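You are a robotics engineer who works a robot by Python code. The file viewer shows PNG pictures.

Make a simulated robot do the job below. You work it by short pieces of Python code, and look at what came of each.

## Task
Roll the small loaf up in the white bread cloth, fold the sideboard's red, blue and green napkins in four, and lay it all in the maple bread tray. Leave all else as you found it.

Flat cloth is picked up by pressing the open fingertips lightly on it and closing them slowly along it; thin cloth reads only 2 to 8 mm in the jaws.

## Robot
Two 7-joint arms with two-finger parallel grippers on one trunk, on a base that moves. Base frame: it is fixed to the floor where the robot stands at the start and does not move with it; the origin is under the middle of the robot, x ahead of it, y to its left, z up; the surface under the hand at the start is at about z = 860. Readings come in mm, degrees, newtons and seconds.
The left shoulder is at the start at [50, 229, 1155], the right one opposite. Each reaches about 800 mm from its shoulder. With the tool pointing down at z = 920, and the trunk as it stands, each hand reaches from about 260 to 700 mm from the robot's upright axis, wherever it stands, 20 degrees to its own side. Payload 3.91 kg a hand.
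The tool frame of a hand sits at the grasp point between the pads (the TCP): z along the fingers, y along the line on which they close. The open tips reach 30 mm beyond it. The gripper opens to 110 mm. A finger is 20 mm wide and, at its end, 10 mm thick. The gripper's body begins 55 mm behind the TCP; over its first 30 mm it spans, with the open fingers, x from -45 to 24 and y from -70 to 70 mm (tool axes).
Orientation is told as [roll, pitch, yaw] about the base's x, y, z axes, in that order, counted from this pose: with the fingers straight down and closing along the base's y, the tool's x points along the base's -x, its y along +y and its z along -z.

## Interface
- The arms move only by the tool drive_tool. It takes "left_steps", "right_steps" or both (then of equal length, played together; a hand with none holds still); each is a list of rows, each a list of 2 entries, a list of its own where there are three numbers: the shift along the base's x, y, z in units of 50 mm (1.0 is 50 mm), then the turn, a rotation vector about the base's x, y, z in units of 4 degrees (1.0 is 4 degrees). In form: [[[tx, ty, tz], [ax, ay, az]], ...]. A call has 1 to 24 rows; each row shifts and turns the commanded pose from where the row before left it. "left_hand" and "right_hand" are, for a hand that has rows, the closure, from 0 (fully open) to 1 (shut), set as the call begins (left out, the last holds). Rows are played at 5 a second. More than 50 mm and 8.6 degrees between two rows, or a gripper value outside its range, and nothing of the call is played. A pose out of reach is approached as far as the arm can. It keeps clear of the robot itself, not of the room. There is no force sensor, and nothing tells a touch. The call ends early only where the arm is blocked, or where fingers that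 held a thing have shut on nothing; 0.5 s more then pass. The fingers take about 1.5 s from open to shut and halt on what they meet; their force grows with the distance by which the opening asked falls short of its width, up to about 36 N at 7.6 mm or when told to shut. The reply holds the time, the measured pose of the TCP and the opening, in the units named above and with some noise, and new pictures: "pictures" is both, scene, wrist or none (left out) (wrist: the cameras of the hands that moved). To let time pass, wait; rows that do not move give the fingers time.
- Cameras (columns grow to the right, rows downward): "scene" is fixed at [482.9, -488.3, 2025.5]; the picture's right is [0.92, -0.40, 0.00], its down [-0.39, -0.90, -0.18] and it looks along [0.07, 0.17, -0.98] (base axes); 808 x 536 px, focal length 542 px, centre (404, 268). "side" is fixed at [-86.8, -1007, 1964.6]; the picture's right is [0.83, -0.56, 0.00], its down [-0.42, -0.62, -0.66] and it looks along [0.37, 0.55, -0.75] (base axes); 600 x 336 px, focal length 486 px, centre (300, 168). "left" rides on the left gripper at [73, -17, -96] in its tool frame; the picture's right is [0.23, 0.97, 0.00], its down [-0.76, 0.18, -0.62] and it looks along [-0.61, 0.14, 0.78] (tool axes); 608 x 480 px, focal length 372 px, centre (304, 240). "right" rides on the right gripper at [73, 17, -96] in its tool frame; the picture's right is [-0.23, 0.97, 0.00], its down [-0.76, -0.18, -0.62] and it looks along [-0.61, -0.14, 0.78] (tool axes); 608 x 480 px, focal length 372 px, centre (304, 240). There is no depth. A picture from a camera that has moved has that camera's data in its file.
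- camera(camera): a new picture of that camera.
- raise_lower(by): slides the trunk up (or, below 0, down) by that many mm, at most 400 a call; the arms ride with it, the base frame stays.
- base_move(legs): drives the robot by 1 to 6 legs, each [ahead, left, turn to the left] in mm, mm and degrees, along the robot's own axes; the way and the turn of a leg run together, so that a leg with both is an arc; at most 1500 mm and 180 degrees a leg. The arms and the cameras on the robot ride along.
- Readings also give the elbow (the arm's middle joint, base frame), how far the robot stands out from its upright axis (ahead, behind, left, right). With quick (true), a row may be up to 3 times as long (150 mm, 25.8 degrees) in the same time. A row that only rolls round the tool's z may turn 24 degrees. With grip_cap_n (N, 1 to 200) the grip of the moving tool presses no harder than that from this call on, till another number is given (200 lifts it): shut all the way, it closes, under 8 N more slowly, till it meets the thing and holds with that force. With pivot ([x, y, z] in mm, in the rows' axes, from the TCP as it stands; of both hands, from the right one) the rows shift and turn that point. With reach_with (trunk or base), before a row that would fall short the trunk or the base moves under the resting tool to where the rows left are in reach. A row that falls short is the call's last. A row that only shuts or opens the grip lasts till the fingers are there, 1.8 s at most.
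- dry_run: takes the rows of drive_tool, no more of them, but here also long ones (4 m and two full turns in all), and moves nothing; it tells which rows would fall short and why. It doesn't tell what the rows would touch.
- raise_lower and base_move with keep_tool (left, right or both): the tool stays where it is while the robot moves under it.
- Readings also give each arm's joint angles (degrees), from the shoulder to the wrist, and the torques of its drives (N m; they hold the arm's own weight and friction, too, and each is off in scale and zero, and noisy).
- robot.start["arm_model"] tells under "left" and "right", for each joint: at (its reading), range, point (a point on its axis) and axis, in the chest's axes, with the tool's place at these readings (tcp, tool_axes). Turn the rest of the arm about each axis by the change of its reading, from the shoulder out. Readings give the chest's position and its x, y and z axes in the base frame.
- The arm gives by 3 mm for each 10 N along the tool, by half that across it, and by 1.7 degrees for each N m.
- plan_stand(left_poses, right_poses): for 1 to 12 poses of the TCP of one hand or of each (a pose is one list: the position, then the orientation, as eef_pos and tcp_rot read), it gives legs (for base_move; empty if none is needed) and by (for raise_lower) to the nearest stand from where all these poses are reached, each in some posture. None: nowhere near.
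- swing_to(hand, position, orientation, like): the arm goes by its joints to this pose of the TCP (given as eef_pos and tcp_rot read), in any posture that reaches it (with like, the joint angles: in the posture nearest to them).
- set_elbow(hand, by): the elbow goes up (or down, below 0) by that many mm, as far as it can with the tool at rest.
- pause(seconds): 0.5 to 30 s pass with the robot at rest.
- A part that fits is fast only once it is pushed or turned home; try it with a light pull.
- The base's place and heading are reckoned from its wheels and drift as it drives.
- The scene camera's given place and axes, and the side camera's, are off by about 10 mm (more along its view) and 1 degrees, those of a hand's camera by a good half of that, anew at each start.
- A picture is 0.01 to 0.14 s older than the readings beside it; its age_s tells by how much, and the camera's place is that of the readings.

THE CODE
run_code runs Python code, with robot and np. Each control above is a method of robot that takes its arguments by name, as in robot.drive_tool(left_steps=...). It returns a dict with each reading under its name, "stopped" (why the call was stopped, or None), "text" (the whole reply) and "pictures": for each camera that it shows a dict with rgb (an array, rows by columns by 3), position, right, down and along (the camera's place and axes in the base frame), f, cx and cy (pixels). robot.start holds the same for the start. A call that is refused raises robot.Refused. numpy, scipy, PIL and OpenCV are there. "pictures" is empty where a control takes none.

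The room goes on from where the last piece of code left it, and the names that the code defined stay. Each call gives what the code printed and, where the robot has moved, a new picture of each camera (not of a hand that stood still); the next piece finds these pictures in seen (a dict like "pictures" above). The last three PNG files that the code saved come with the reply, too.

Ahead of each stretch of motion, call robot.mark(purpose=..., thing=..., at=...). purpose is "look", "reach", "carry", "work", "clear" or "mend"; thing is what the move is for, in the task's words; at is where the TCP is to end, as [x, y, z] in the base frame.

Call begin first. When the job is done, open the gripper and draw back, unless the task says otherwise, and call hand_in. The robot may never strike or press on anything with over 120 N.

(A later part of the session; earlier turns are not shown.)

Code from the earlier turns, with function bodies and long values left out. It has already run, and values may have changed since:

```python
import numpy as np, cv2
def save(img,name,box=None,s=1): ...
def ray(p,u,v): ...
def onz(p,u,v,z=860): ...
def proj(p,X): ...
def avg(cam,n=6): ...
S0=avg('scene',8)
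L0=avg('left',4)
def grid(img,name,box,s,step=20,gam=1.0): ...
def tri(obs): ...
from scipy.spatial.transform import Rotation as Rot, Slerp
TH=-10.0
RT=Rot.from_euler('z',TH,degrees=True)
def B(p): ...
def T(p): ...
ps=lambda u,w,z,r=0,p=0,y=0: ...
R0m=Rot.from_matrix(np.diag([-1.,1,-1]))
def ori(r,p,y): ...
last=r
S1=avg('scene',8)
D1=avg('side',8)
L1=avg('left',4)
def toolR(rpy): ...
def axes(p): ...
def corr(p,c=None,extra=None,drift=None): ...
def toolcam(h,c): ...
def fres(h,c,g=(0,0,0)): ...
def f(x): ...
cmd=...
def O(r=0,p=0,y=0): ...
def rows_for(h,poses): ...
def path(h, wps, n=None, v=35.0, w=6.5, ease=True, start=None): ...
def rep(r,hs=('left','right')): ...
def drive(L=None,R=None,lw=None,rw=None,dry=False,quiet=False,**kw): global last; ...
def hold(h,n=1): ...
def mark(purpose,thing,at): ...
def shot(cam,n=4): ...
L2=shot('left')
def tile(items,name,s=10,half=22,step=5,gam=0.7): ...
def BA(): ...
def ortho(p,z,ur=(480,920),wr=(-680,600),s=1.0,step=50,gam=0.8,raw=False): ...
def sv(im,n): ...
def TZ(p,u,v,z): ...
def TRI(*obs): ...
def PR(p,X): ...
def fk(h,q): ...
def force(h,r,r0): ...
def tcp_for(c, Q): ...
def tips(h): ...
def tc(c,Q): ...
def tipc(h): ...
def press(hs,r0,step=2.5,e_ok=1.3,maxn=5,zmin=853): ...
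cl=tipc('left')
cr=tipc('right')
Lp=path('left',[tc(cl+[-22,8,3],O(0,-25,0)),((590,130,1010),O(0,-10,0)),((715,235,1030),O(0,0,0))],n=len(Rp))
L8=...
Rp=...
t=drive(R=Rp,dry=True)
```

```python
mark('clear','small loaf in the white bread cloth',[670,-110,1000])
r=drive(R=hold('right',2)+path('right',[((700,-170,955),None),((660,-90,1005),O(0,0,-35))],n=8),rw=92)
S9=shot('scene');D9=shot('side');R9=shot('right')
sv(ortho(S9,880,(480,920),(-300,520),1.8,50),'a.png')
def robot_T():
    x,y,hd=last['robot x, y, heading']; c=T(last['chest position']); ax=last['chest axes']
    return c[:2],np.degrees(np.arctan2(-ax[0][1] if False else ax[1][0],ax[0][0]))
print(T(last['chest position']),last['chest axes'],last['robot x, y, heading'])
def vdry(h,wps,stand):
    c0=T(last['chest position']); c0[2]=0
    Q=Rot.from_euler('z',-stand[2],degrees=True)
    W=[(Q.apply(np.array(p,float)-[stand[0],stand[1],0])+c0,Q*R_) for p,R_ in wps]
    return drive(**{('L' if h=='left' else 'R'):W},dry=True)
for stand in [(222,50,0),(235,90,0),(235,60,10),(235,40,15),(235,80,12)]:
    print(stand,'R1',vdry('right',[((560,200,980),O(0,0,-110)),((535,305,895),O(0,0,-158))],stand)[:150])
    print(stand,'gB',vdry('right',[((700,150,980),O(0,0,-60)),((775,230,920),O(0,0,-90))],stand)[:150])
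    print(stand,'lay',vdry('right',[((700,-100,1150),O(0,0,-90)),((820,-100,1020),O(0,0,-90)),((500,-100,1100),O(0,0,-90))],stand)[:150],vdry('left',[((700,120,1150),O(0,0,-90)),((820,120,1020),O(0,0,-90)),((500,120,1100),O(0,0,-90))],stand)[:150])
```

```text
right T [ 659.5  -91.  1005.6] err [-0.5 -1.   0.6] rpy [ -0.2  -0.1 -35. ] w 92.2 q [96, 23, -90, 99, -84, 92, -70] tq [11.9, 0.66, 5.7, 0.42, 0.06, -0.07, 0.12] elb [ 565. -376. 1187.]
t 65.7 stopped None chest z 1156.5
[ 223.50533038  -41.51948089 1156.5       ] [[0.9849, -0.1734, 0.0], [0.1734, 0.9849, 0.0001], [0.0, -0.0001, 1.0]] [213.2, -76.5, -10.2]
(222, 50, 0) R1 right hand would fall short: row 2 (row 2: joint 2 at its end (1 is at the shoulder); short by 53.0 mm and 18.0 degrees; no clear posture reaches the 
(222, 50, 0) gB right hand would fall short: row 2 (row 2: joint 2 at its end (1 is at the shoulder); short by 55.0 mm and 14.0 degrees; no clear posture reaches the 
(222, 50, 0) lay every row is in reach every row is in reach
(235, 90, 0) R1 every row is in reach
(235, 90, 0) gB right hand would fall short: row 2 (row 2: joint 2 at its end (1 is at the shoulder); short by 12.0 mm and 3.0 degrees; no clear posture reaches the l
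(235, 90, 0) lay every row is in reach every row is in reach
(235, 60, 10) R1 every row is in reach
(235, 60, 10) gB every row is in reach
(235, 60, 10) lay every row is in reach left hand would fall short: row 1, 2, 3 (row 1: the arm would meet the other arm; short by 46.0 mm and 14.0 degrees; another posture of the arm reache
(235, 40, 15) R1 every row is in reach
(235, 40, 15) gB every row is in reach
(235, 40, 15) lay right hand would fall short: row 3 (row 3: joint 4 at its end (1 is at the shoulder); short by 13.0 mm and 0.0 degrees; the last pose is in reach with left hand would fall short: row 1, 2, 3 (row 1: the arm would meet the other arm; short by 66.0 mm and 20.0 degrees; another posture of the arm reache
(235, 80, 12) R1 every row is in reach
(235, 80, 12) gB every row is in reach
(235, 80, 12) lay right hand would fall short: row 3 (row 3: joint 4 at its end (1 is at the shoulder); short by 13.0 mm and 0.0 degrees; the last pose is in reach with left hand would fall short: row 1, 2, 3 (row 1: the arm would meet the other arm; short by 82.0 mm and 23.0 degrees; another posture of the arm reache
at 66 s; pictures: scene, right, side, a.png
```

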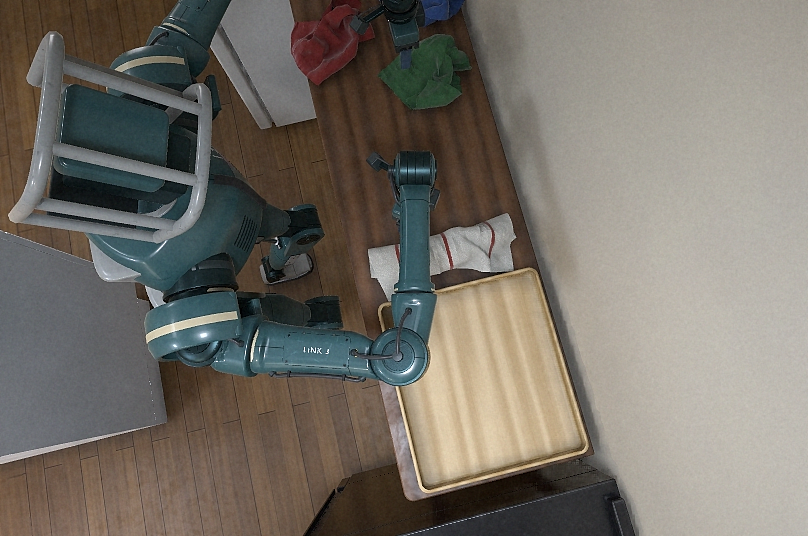

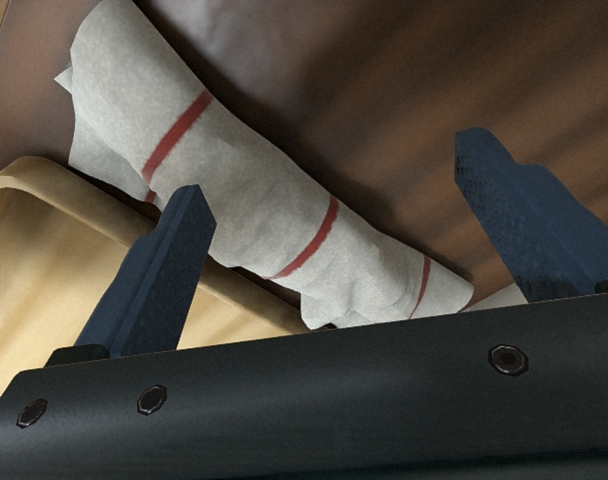

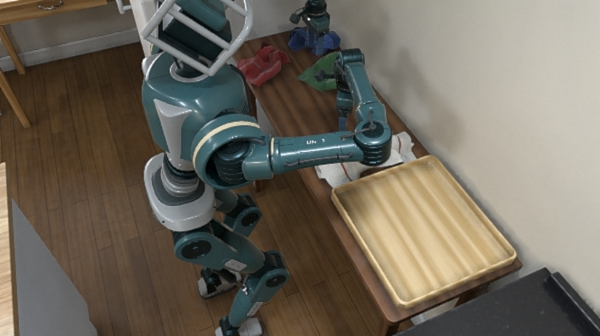

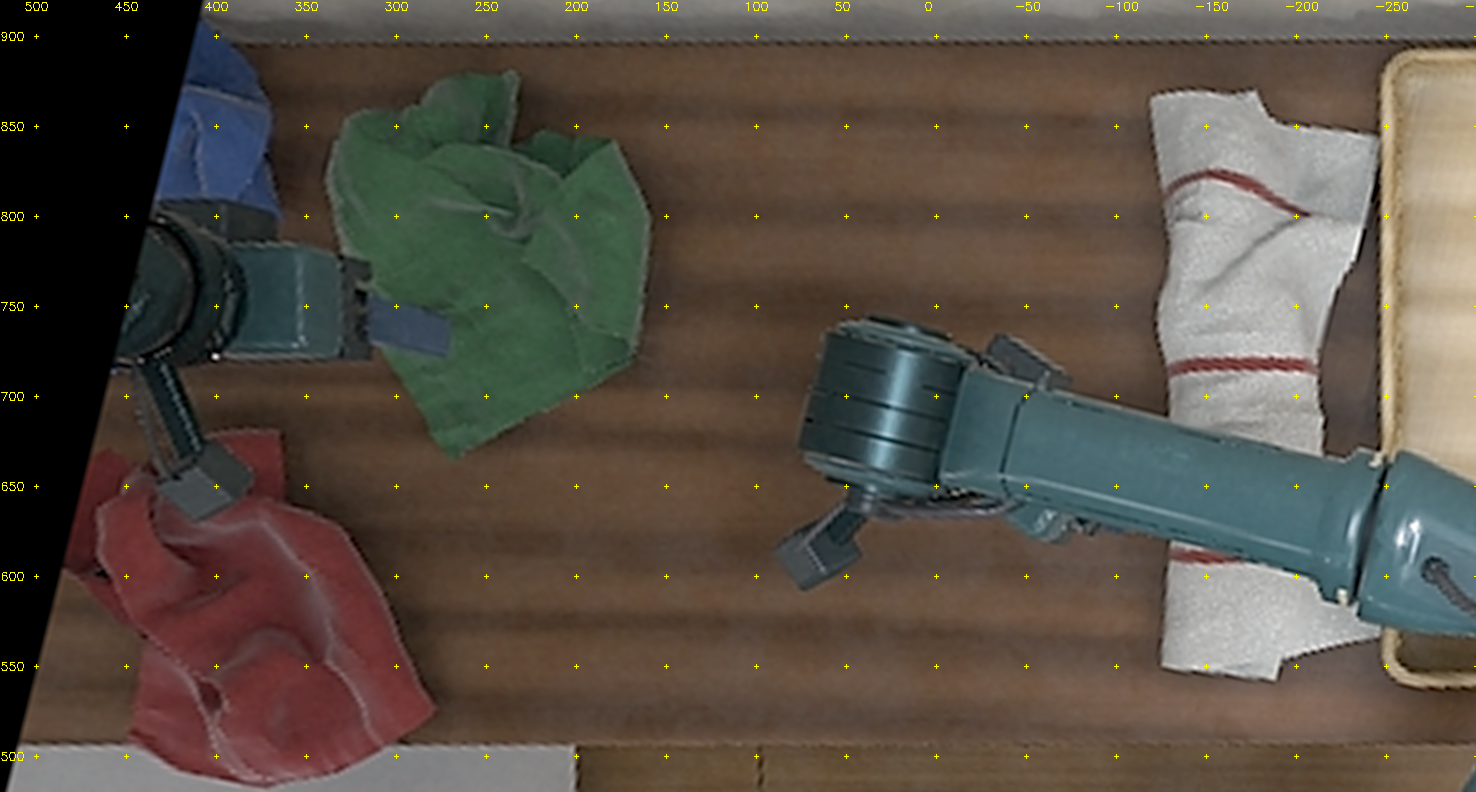

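```python
print('fridge',[TZ(S0,*uv,0).round() for uv in [(262,128),(272,126),(316,118)]],[TZ(L0,*uv,0).round() for uv in [(350,30),(272,204)]])
def sync(r):
    for h in cmd: cmd[h]=[T(r[h+'_eef_pos']),RT.inv()*ori(*r[h+'_tcp_rot'])]
def base_to(u,w,hd):
    global last
    c=T(last['chest position']); ax=last['chest axes']; h0=np.degrees(np.arctan2(ax[0][1],ax[0][0]))-TH
    d=Rot.from_euler('z',-(h0+hd)/2,degrees=True).apply([u-c[0],w-c[1],0])
    print('leg',d.round(),hd-h0)
    r=robot.base_move(legs=[[float(d[0]),float(d[1]),float(hd-h0)]]); last=r; sync(r); rep(r); print(T(r['chest position']),r['robot x, y, heading']); return r
mark('reach','red napkin',[665,428,1030])
r=base_to(232,68,10)
L10=shot('left');R10=shot('right');S10=shot('scene');D10=shot('side'); st10=r
grid(L10['rgb'],'a.png',(0,0,608,400),2.5,20);grid(R10['rgb'],'b.png',(0,0,608,400),2,20)
```

```text
fridge [array([237., 663.,   0.]), array([277., 662.,   0.]), array([456., 653.,   0.])] [array([302., 662.,   0.]), array([897., 657.,   0.])]
leg [ 18. 108.   0.] 9.98507941289971
left T [ 667.2  428.6 1029.9] err [0. 0. 0.] rpy [-0.1 -0.1 10. ] w 59.5 q [100, 52, -92, 93, 96, -95, 41] tq [12.28, -2.32, 7.47, -1.29, 0.0, -0.18, 0.04] elb [ 402.  567. 1191.]
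right T [ 669.3   97.8 1005.5] err [0. 0. 0.] rpy [  0.    0.  -24.8] w 92.2 q [96, 24, -90, 99, -84, 91, -70] tq [12.1, 0.57, 5.99, 0.54, 0.08, -0.1, 0.16] elb [ 626. -199. 1186.]
t 67.4 stopped None chest z 1156.3
[ 232.01884526   69.14004226 1156.3       ] [241.5, 31.1, 0.3]
at 67 s; pictures: scene, right, left, side, a.png, b.png
```

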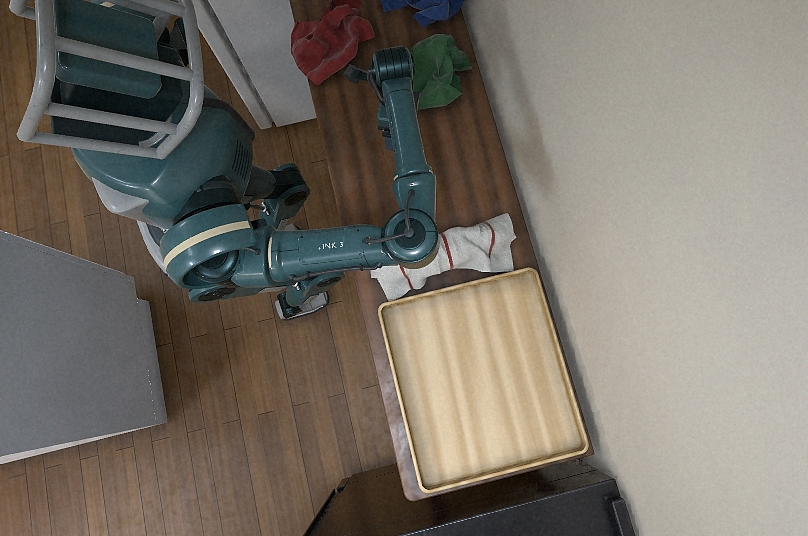

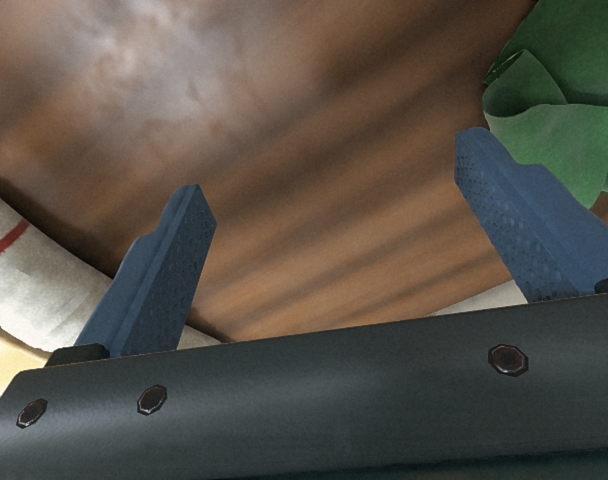

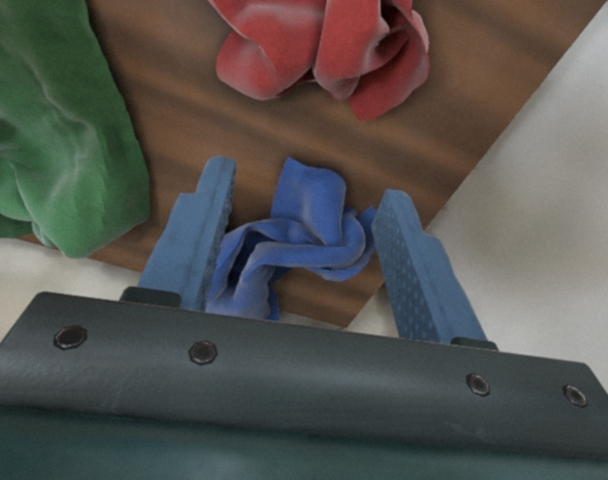

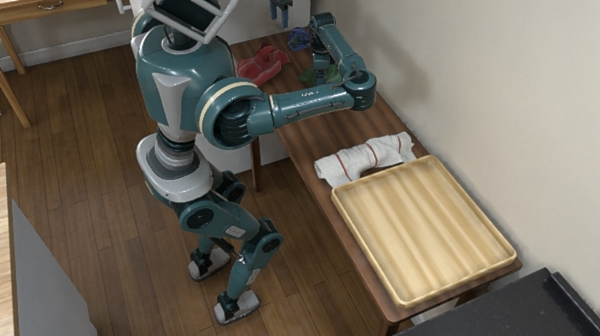

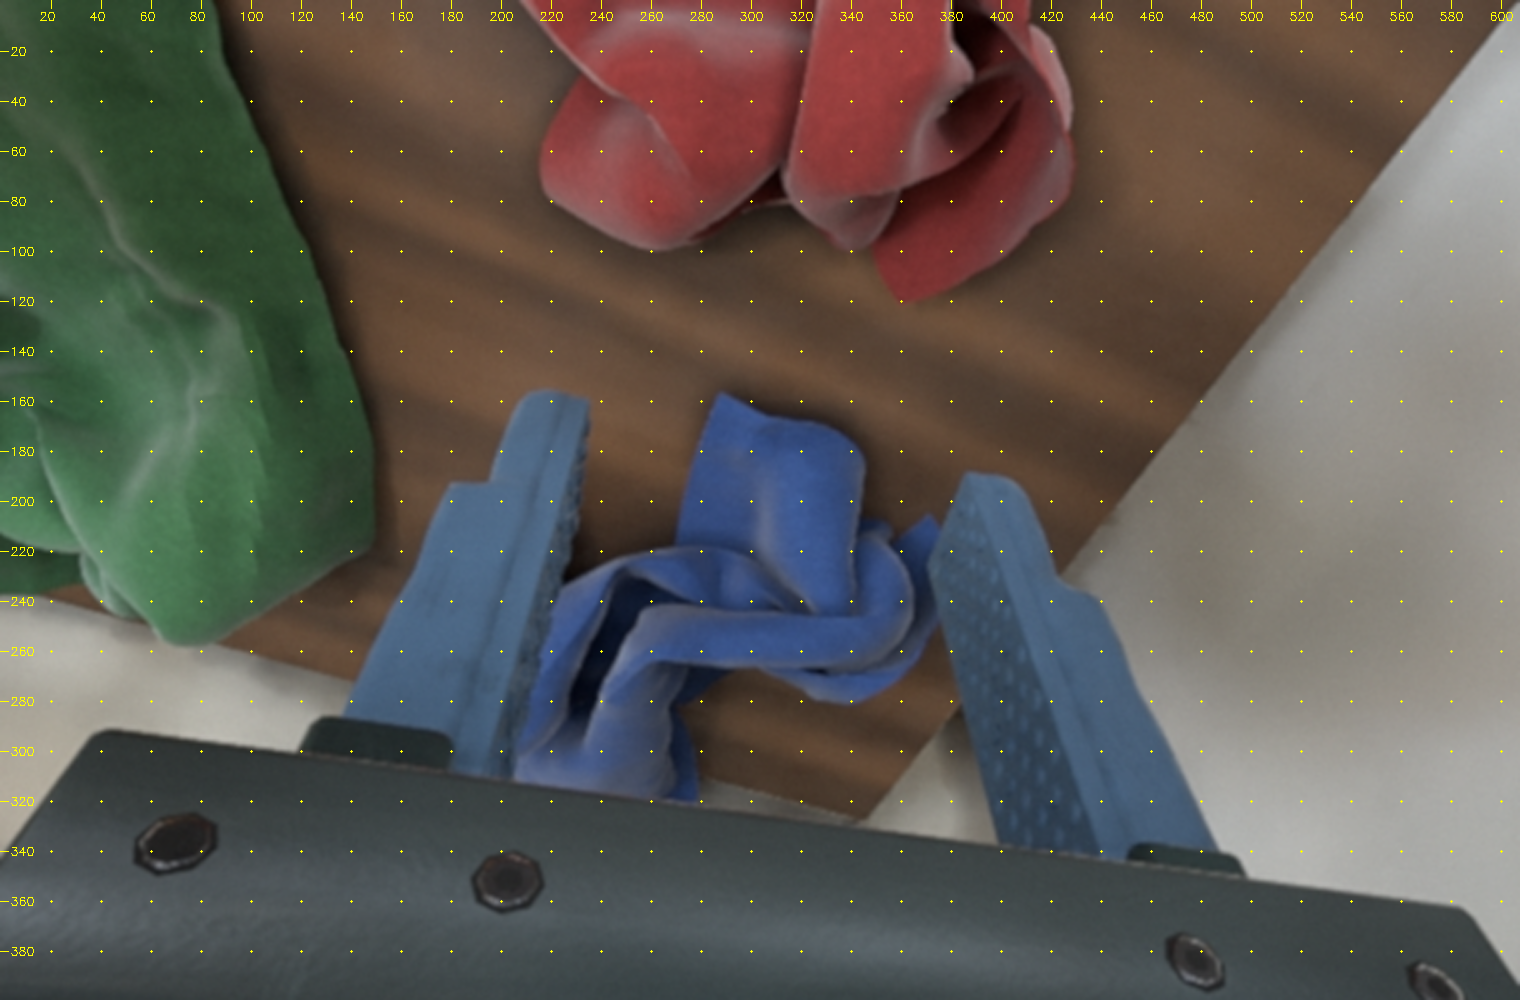

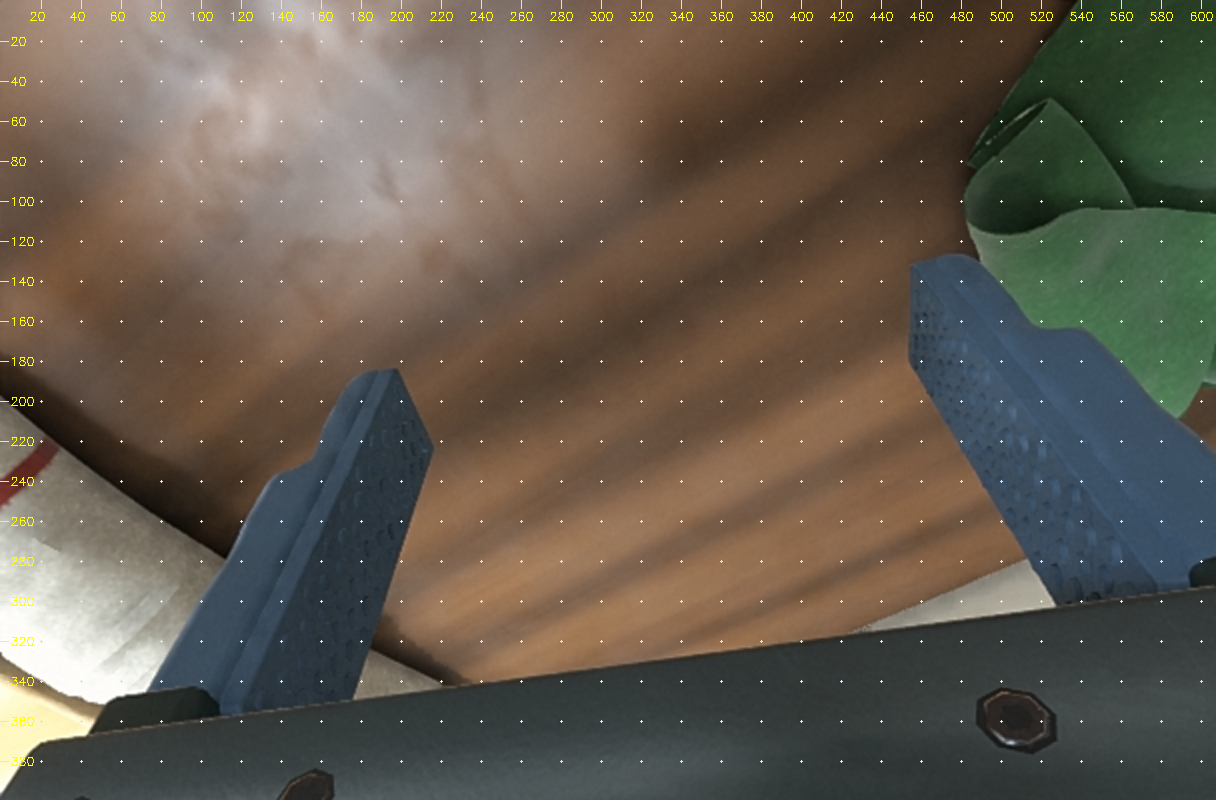

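```python
print(PR(L10,(681,370,868)),PR(L10,(720,437,863)),PR(L8,(681,370,868)),PR(L8,(720,437,863)),PR(L1,(681,370,868)))
print(TRI((L8,(508,88)),(L2,(547.5,271)),(S0,(374.3,37.3))))
print('blue',TZ(L10,287,156.5,863),TRI((L8,(552,153)),(L1,(297.5,277.5)),(S0,(384,11.5))))
print('greenB',TRI((L8,(280,172)),(S1,(428,79.5))), TZ(L8,387,24,862))
sv(np.hstack([ortho(p,870,(470,720),(270,520),2.2,20,0.7) for p in (S0,L1,L10)]),'a.png')
sv(np.hstack([ortho(p,895,(470,720),(270,520),2.2,20,0.7) for p in (S0,L1,L10)]),'b.png')
grid(S10['rgb'],'c.png',(280,0,390,95),10,10,0.6)
```

```text
[214.49697887  72.33672805] [287.61552898 154.5879008 ] [509.34194132  82.77016696] [555.53041451 151.18567918] [228.62098226 237.24895882]
(array([682.7, 372.6, 866.9]), [array([ 2.6, -2.4]), array([-1. ,  0.4]), array([0.5, 0. ])])
blue [721.70428288 437.15006731 863.        ] (array([721.3, 436.9, 861.6]), [array([ 1.4, -1.2]), array([-0.1,  0.3]), array([0.4, 0.1])])
greenB (array([775.8, 230.5, 878.4]), [array([0.2, 0.4]), array([-0.1,  0.1])]) [666.87327314 278.09902426 862.        ]
at 67 s; pictures: a.png, b.png, c.png
```

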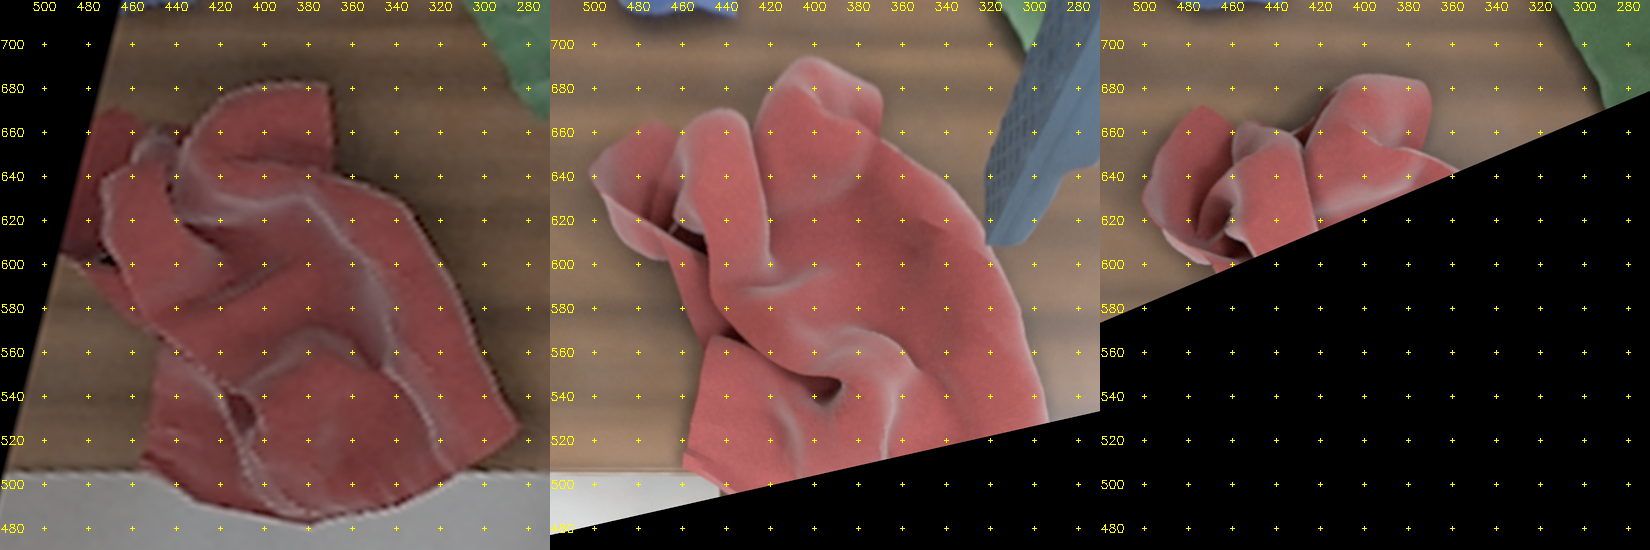

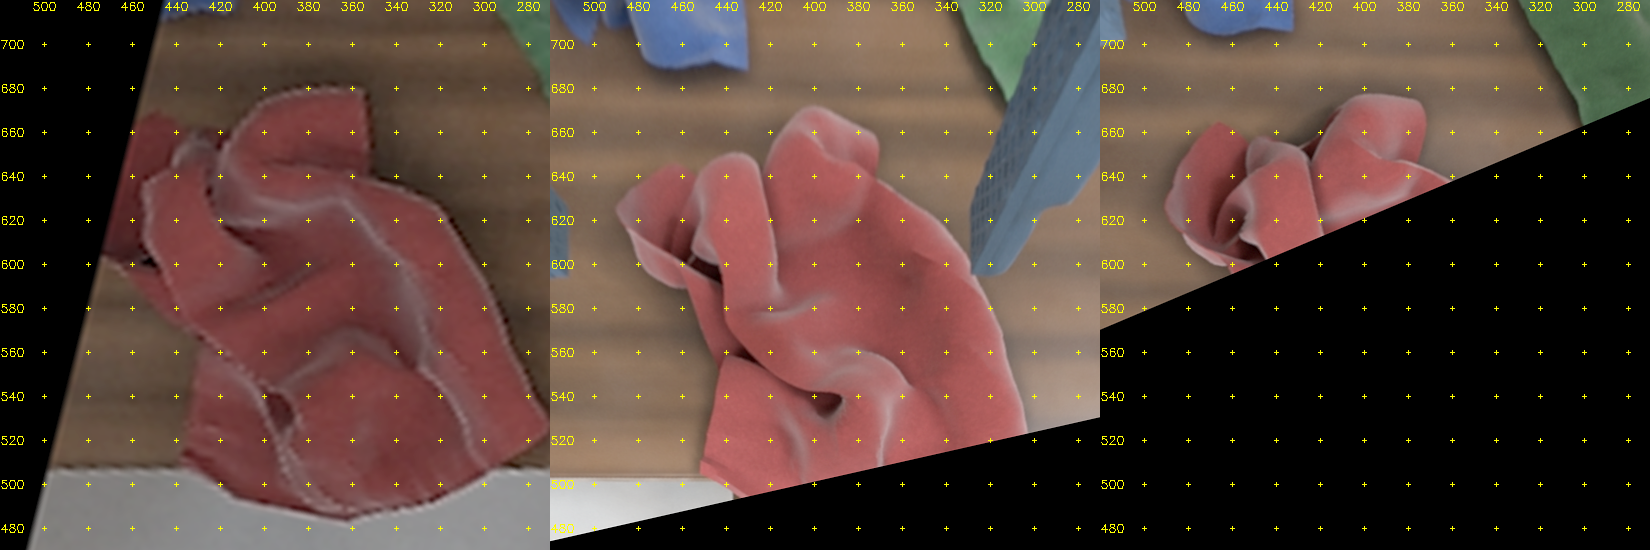

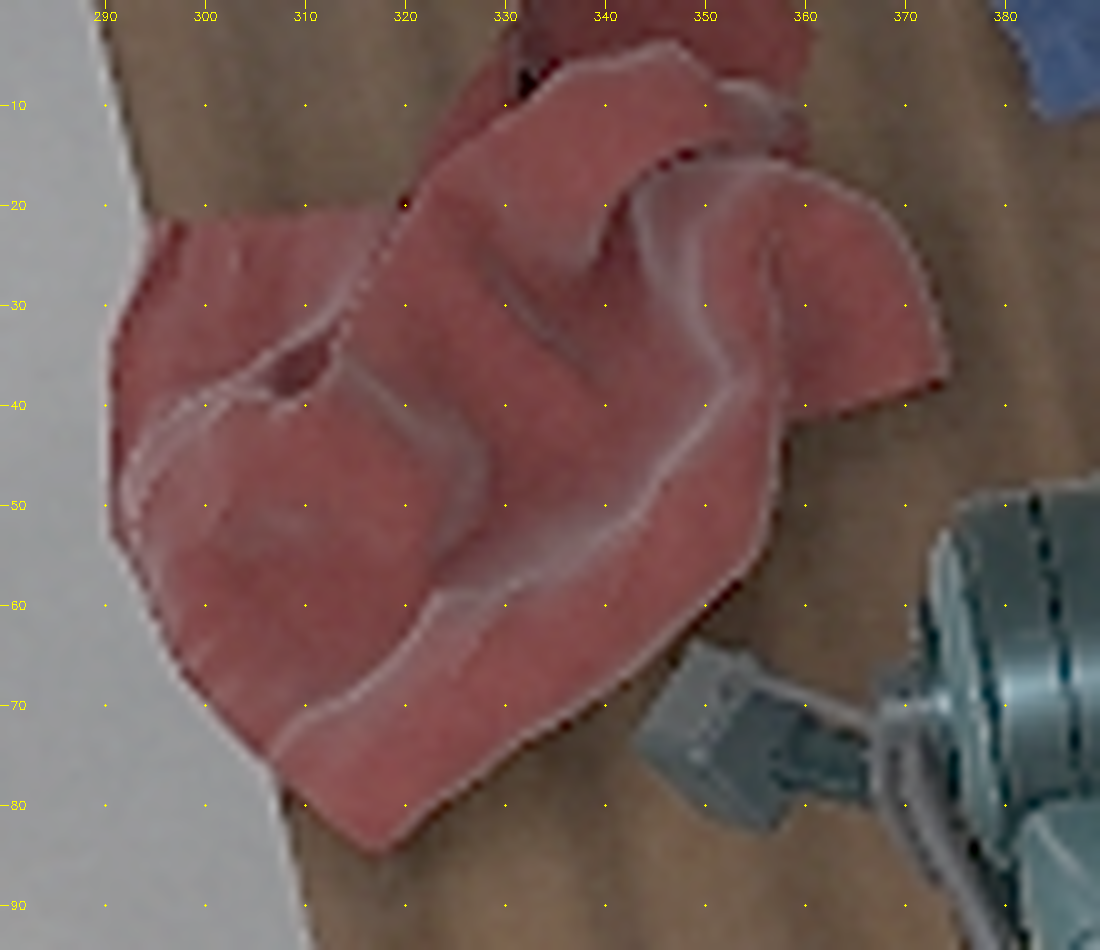

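```python
Rp=path('right',[((590,240,990),O(0,0,-80)),((537,314,950),O(0,0,-110))],w=7.5)
Lp=path('left',[((705,420,1030),O(0,0,0))],n=len(Rp))
t=drive(R=Rp,L=Lp,dry=True);print(len(Rp),t)
if t.startswith('every'):
    mark('reach','red napkin',Rp[-1][0])
    r=drive(R=Rp,L=Lp,rw=38,lw=38,grip_cap_n=20); r_free=r
    R11=shot('right');L11=shot('left');S11=shot('scene')
    grid(R11['rgb'],'a.png',(0,0,608,400),2.5,20,0.7)
    sv(np.hstack([ortho(p,z,(470,620),(250,400),3.5,10,0.7) for p,z in ((S0,865),(R11,865),(R11,880))]),'b.png')
```

```text
15 every row is in reach
left T [ 705.4  421.2 1030. ] err [0.4 1.2 0. ] rpy [ 0.1  0.  -0.1] w 39.6 q [98, 44, -91, 83, 95, -95, 28] tq [12.81, -1.98, 7.71, -1.07, 0.07, -0.06, 0.02] elb [ 433.  546. 1190.]
right T [537.5 314.6 950.2] err [0.5 0.6 0.2] rpy [ 0.000e+00  1.000e-01 -1.099e+02] w 38.2 q [92, -18, -96, 75, -86, 84, 33] tq [10.53, 1.0, 5.49, 0.05, 0.07, 0.0, 0.15] elb [ 585.   19. 1167.]
t 71.5 stopped None chest z 1156.4
at 72 s; pictures: scene, right, left, side, a.png, b.png
```

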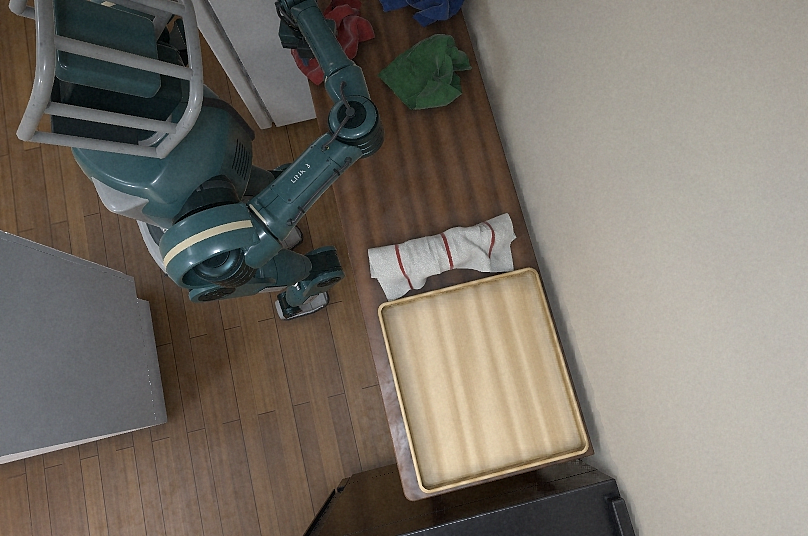

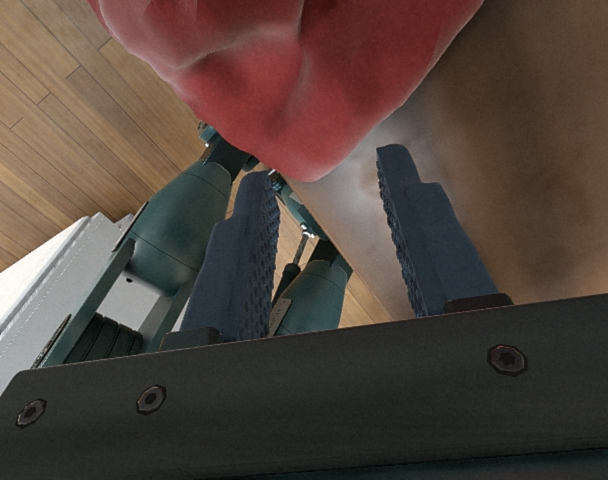

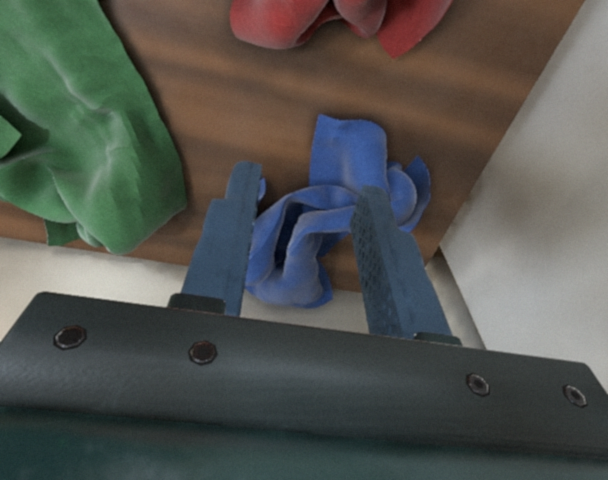

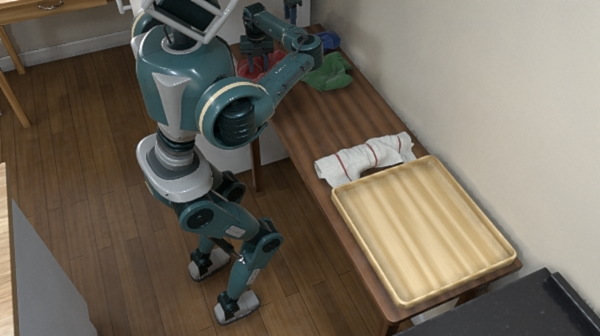

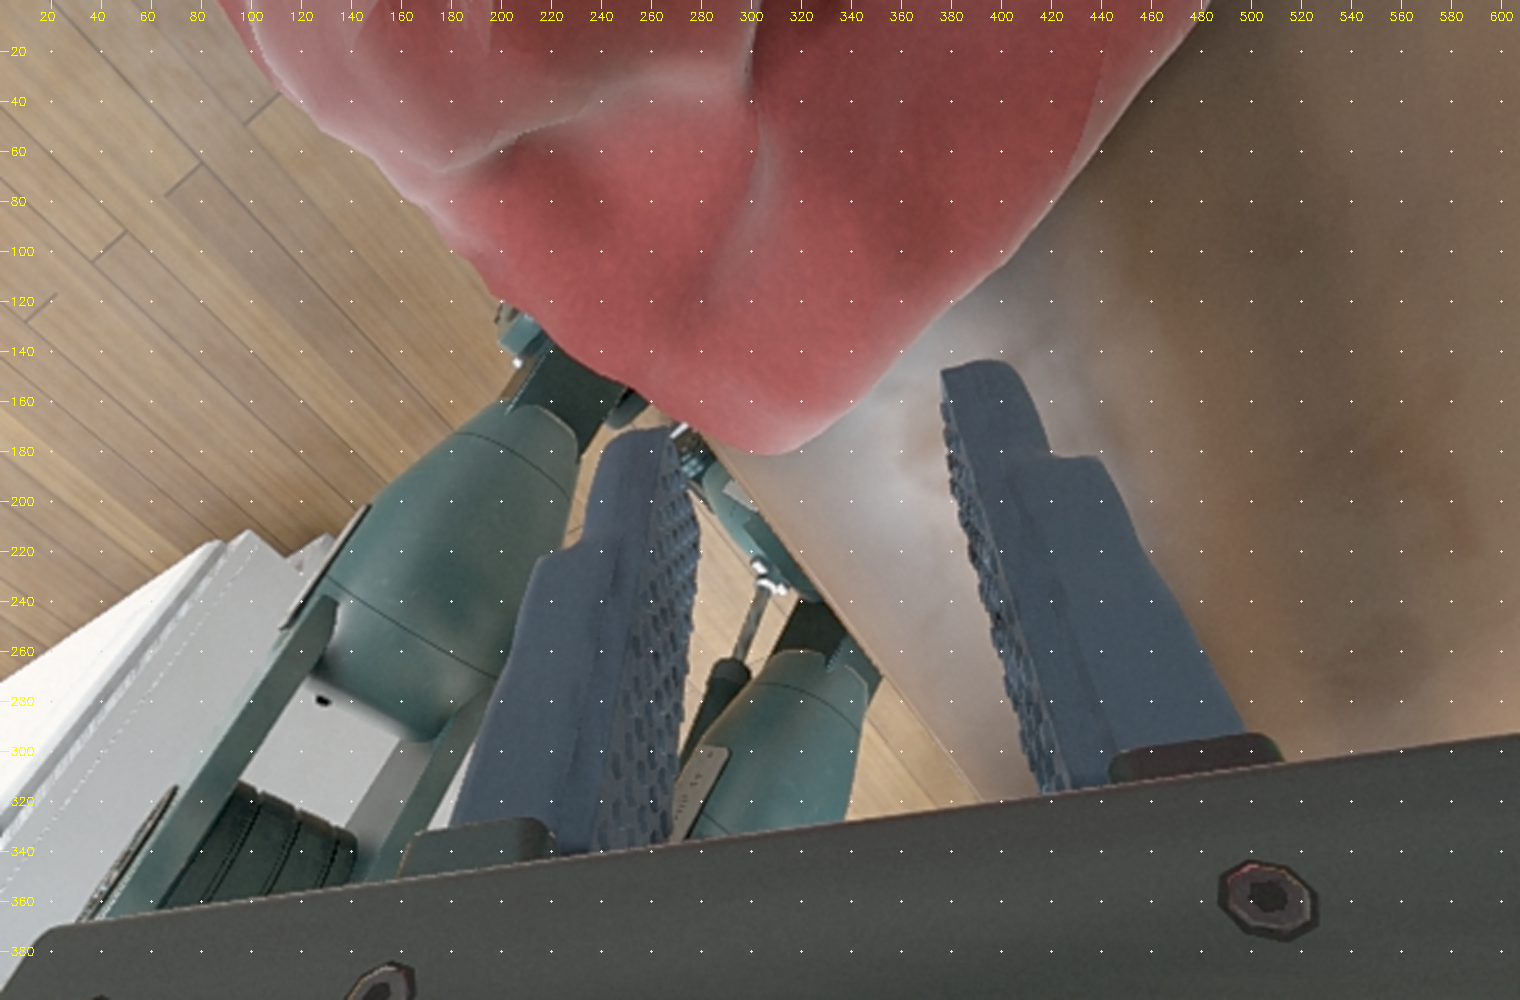

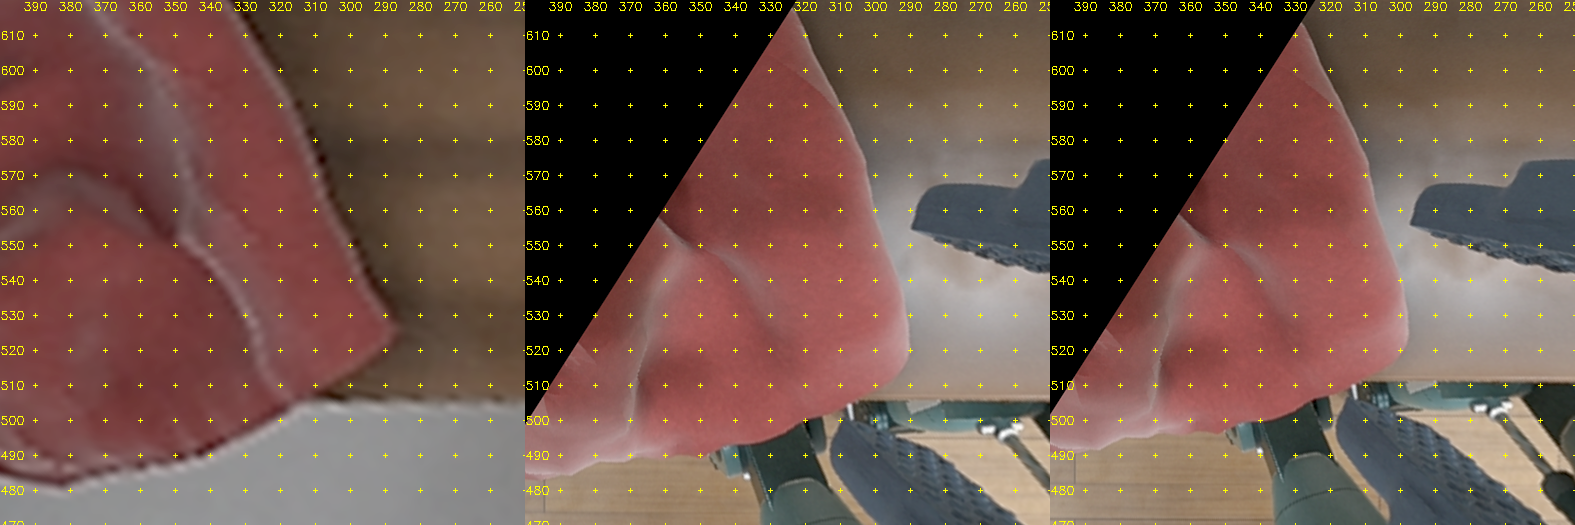

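```python
grid(L2['rgb'],'a.png',(500,0,608,320),4,20,0.55)
grid(L8['rgb'],'b.png',(480,0,608,120),8,20,0.55)
grid(D1['rgb'],'c.png',(228,36,300,96),14,10,0.6)
print(PR(L2,(526,288,863)),PR(L2,(628,325,863)),TZ(L2,582,35,863),TZ(L2,551,210,863),TZ(L2,551,210,885))
```

```text
[586.88907183  36.44705884] [533.11910992 204.16485186] [525.97662081 284.95752226 863.        ] [629.73343628 340.910286   863.        ] [618.6899488  319.74935796 885.        ]
at 72 s; pictures: a.png, b.png, c.png
```

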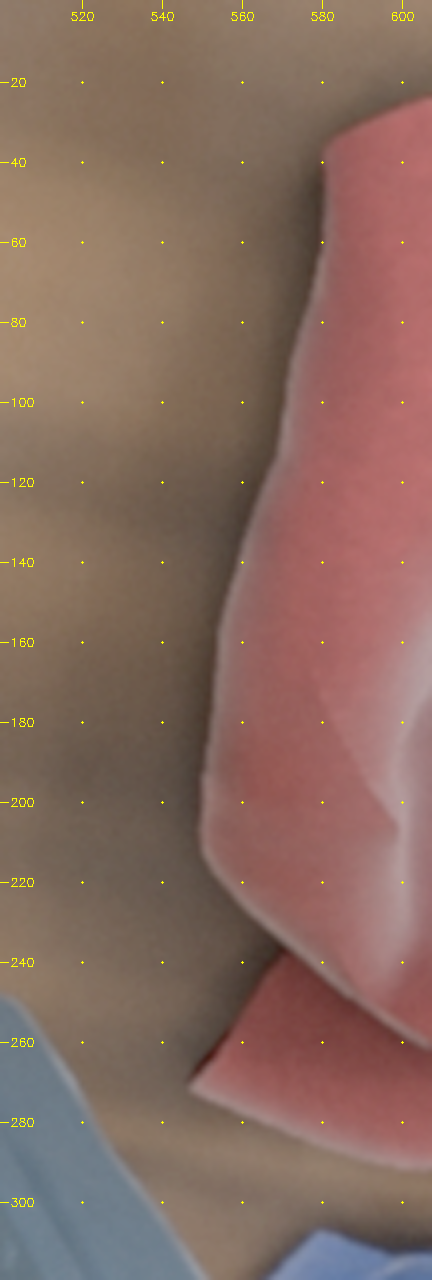

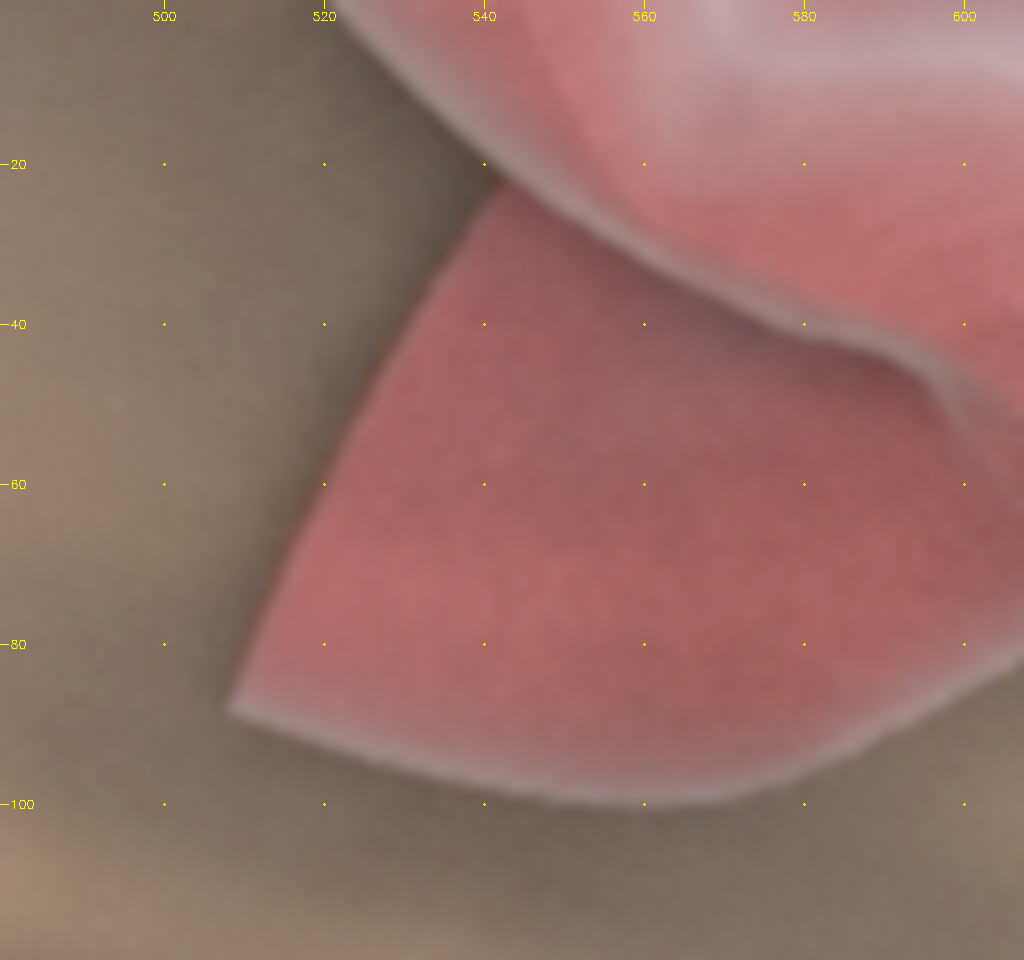

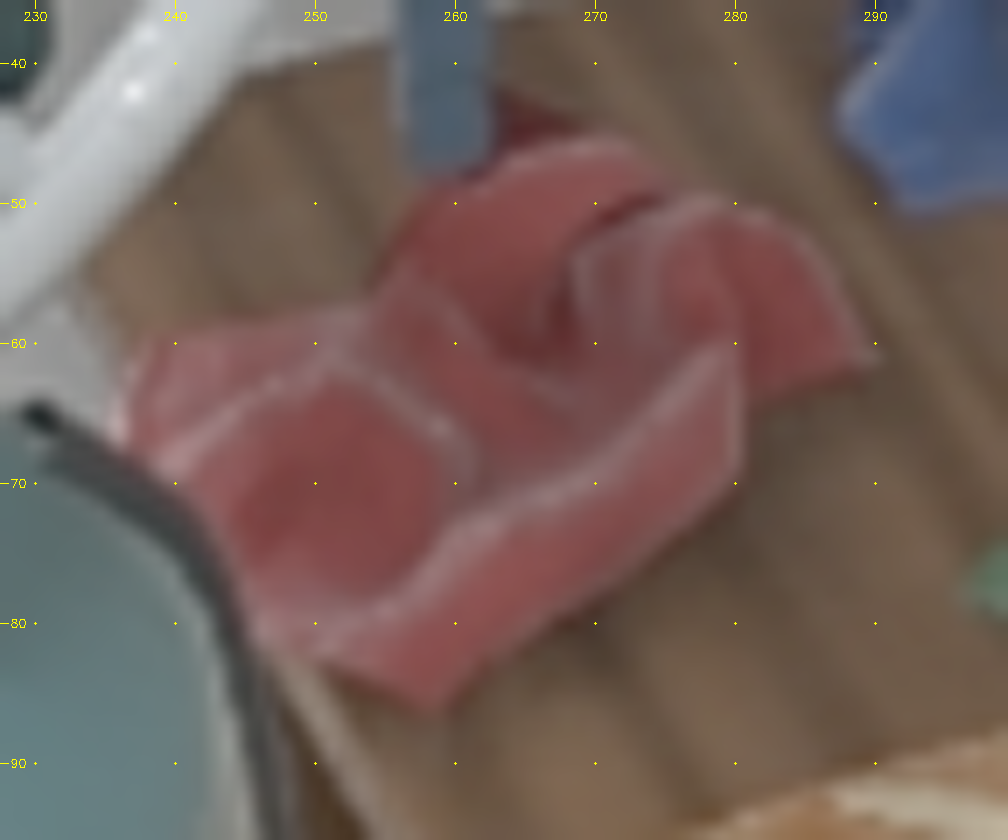

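```python
Q=O(0,0,-125)
mark('reach','red napkin',[538,309,897])
r=drive(R=path('right',[tc((538,309,868),Q)],n=4)); print(force('right',r,r_free).round(1))
r=press(['right'],r,step=2.5,maxn=3,e_ok=1.0)
```

```text
right T [538.  309.3 897.9] err [-0.   0.3 -0.1] rpy [ 0.000e+00 -1.000e-01 -1.248e+02] w 38.2 q [88, -18, -101, 75, -89, 80, 48] tq [10.6, -0.75, 5.35, 0.27, 0.05, 0.0, 0.14] elb [ 585.   18. 1141.]
t 72.8 stopped None chest z 1156.5
[ 1.2 -2.   0.5]
right tip z 865.5 F [0.3 0.  1.7] err [0.  0.6 0.4]
right tip z 863.0 F [-0.   0.2  7. ] err [-0.1  0.6  2.6]
at 74 s; pictures: scene, right, side
```

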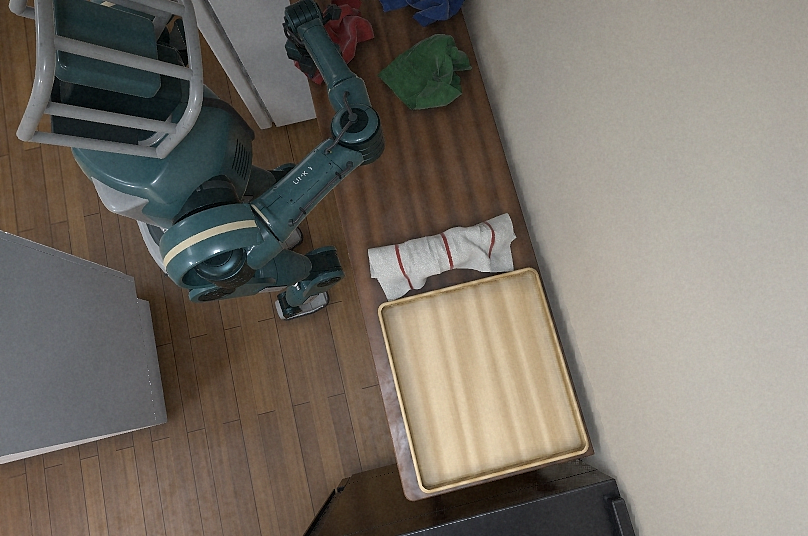

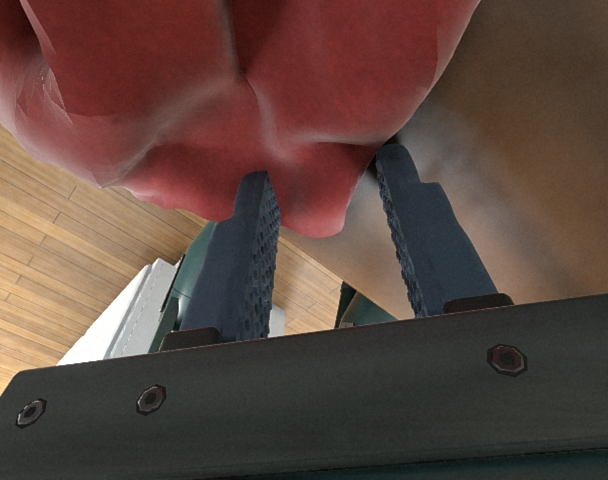

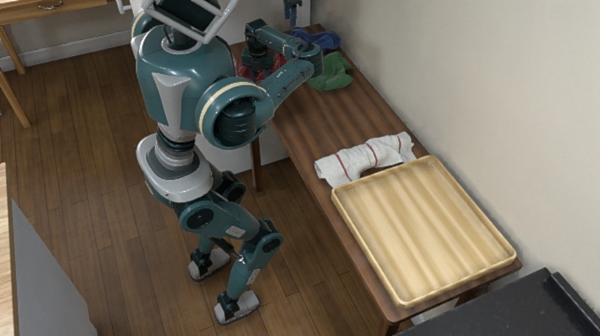

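```python
mark('reach','red napkin',cmd['right'][0])
r=drive(R=[(cmd['right'][0]+[0,0,1.0],cmd['right'][1])]*9,rw=0,grip_cap_n=7.5)
def OZ(yaw,pitch): return Rot.from_euler('z',yaw,degrees=True)*Rot.from_euler('y',pitch,degrees=True)
Rp=path('right',[tc((545,300,960),O(0,0,-125)),tc((570,240,1100),O(0,0,-115)),tc((650,60,1180),O(0,0,-100))],v=32)
Lp=path('left',[((690,400,1030),OZ(-10,-10)),((600,300,1030),OZ(-45,-45)),((585,200,1010),OZ(-62,-65))],n=len(Rp))
print(len(Rp),drive(R=Rp,dry=True))
```

```text
right T [537.9 309.6 895.7] err [-0.1  0.6  1.7] rpy [  -0.4    0.2 -124.7] w 12.0 q [87, -18, -101, 75, -90, 79, 48] tq [9.81, -0.45, 3.62, 0.15, -0.19, -0.06, 0.15] elb [ 586.   16. 1139.]
t 75.7 stopped None chest z 1156.5
19 every row is in reach
at 76 s; pictures: scene, right, side
```

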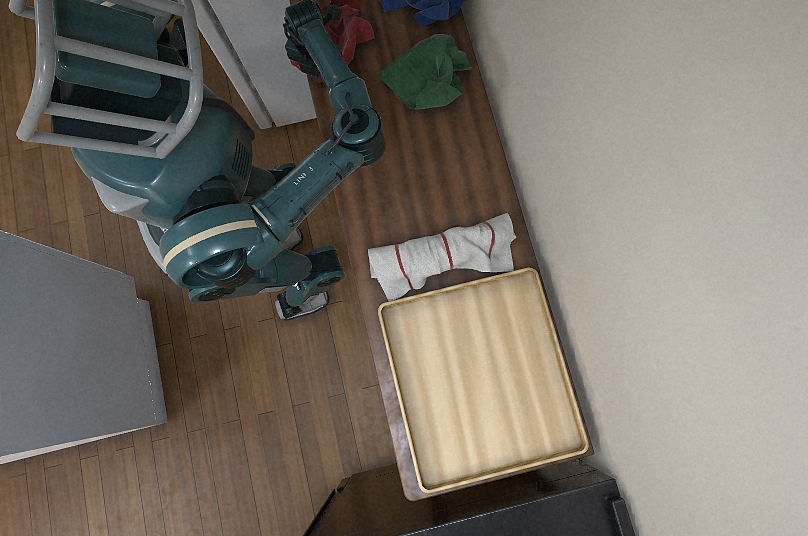

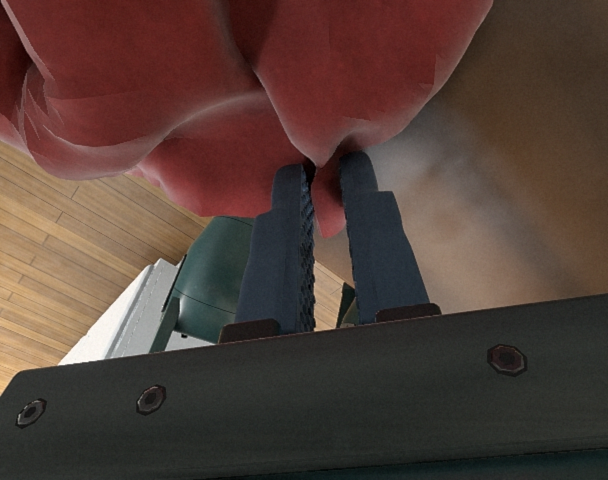

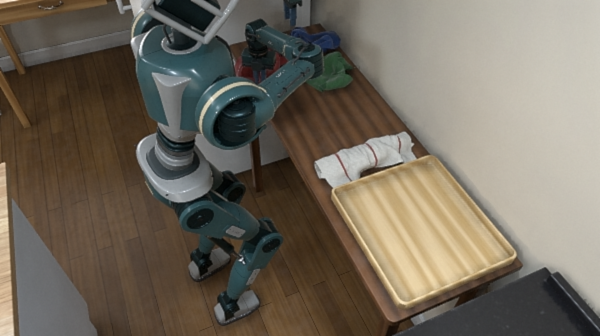

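```python
def elbow_wmax(poses):
    c=T(last['chest position']); ax=last['chest axes']; hd=np.degrees(np.arctan2(ax[0][1],ax[0][0]))-TH
    sh=c+Rot.from_euler('z',hd,degrees=True).apply([50,229,0]); m=-1e9
    for p,Q in poses:
        wr=p-(Q*R0m).apply([0,0,190]); d=wr-sh; D=np.linalg.norm(d); n=d/D
        a=(311**2-300**2+D*D)/(2*D); rr=np.sqrt(max(311**2-a*a,0))
        m=max(m,(sh+a*n)[1]+rr*np.sqrt(1-n[1]**2))
    return round(m)
Rp=hold('right',2)+path('right',[tc((545,300,960),O(0,0,-125)),tc((575,225,1100),O(0,0,-115)),tc((680,20,1180),O(0,0,-100))],v=32)
Lp=hold('left',8)+path('left',[((680,330,1030),OZ(-25,-20)),((630,230,1020),OZ(-50,-50)),((615,160,1010),OZ(-62,-65))],n=16)
t=drive(R=Rp,L=Lp,dry=True);print(len(Rp),t,elbow_wmax(Lp))
if t.startswith('every') and elbow_wmax(Lp)<590:
    mark('carry','red napkin',Rp[-1][0])
    r=drive(R=Rp,L=Lp,grip_cap_n=20)
```

```text
22 every row is in reach 588
left T [ 615.5  160.2 1010.7] err [0.5 0.2 0.7] rpy [  0.1 -65.1 -61.9] w 39.6 q [74, 54, -86, 129, 72, -24, 6] tq [9.27, 0.14, 7.62, 1.1, 0.02, 0.82, 0.06] elb [ 385.  574. 1102.]
right T [ 680.3   20.4 1209.6] err [ 0.3  0.4 -0.4] rpy [-2.000e-01  1.000e-01 -1.003e+02] w 10.8 q [124, 31, -92, 88, -61, 106, -8] tq [11.6, -1.14, 4.8, -1.84, 0.07, -0.03, 0.23] elb [ 573. -245. 1309.]
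t 81.1 stopped None chest z 1155.7
at 81 s; pictures: scene, right, left, side
```

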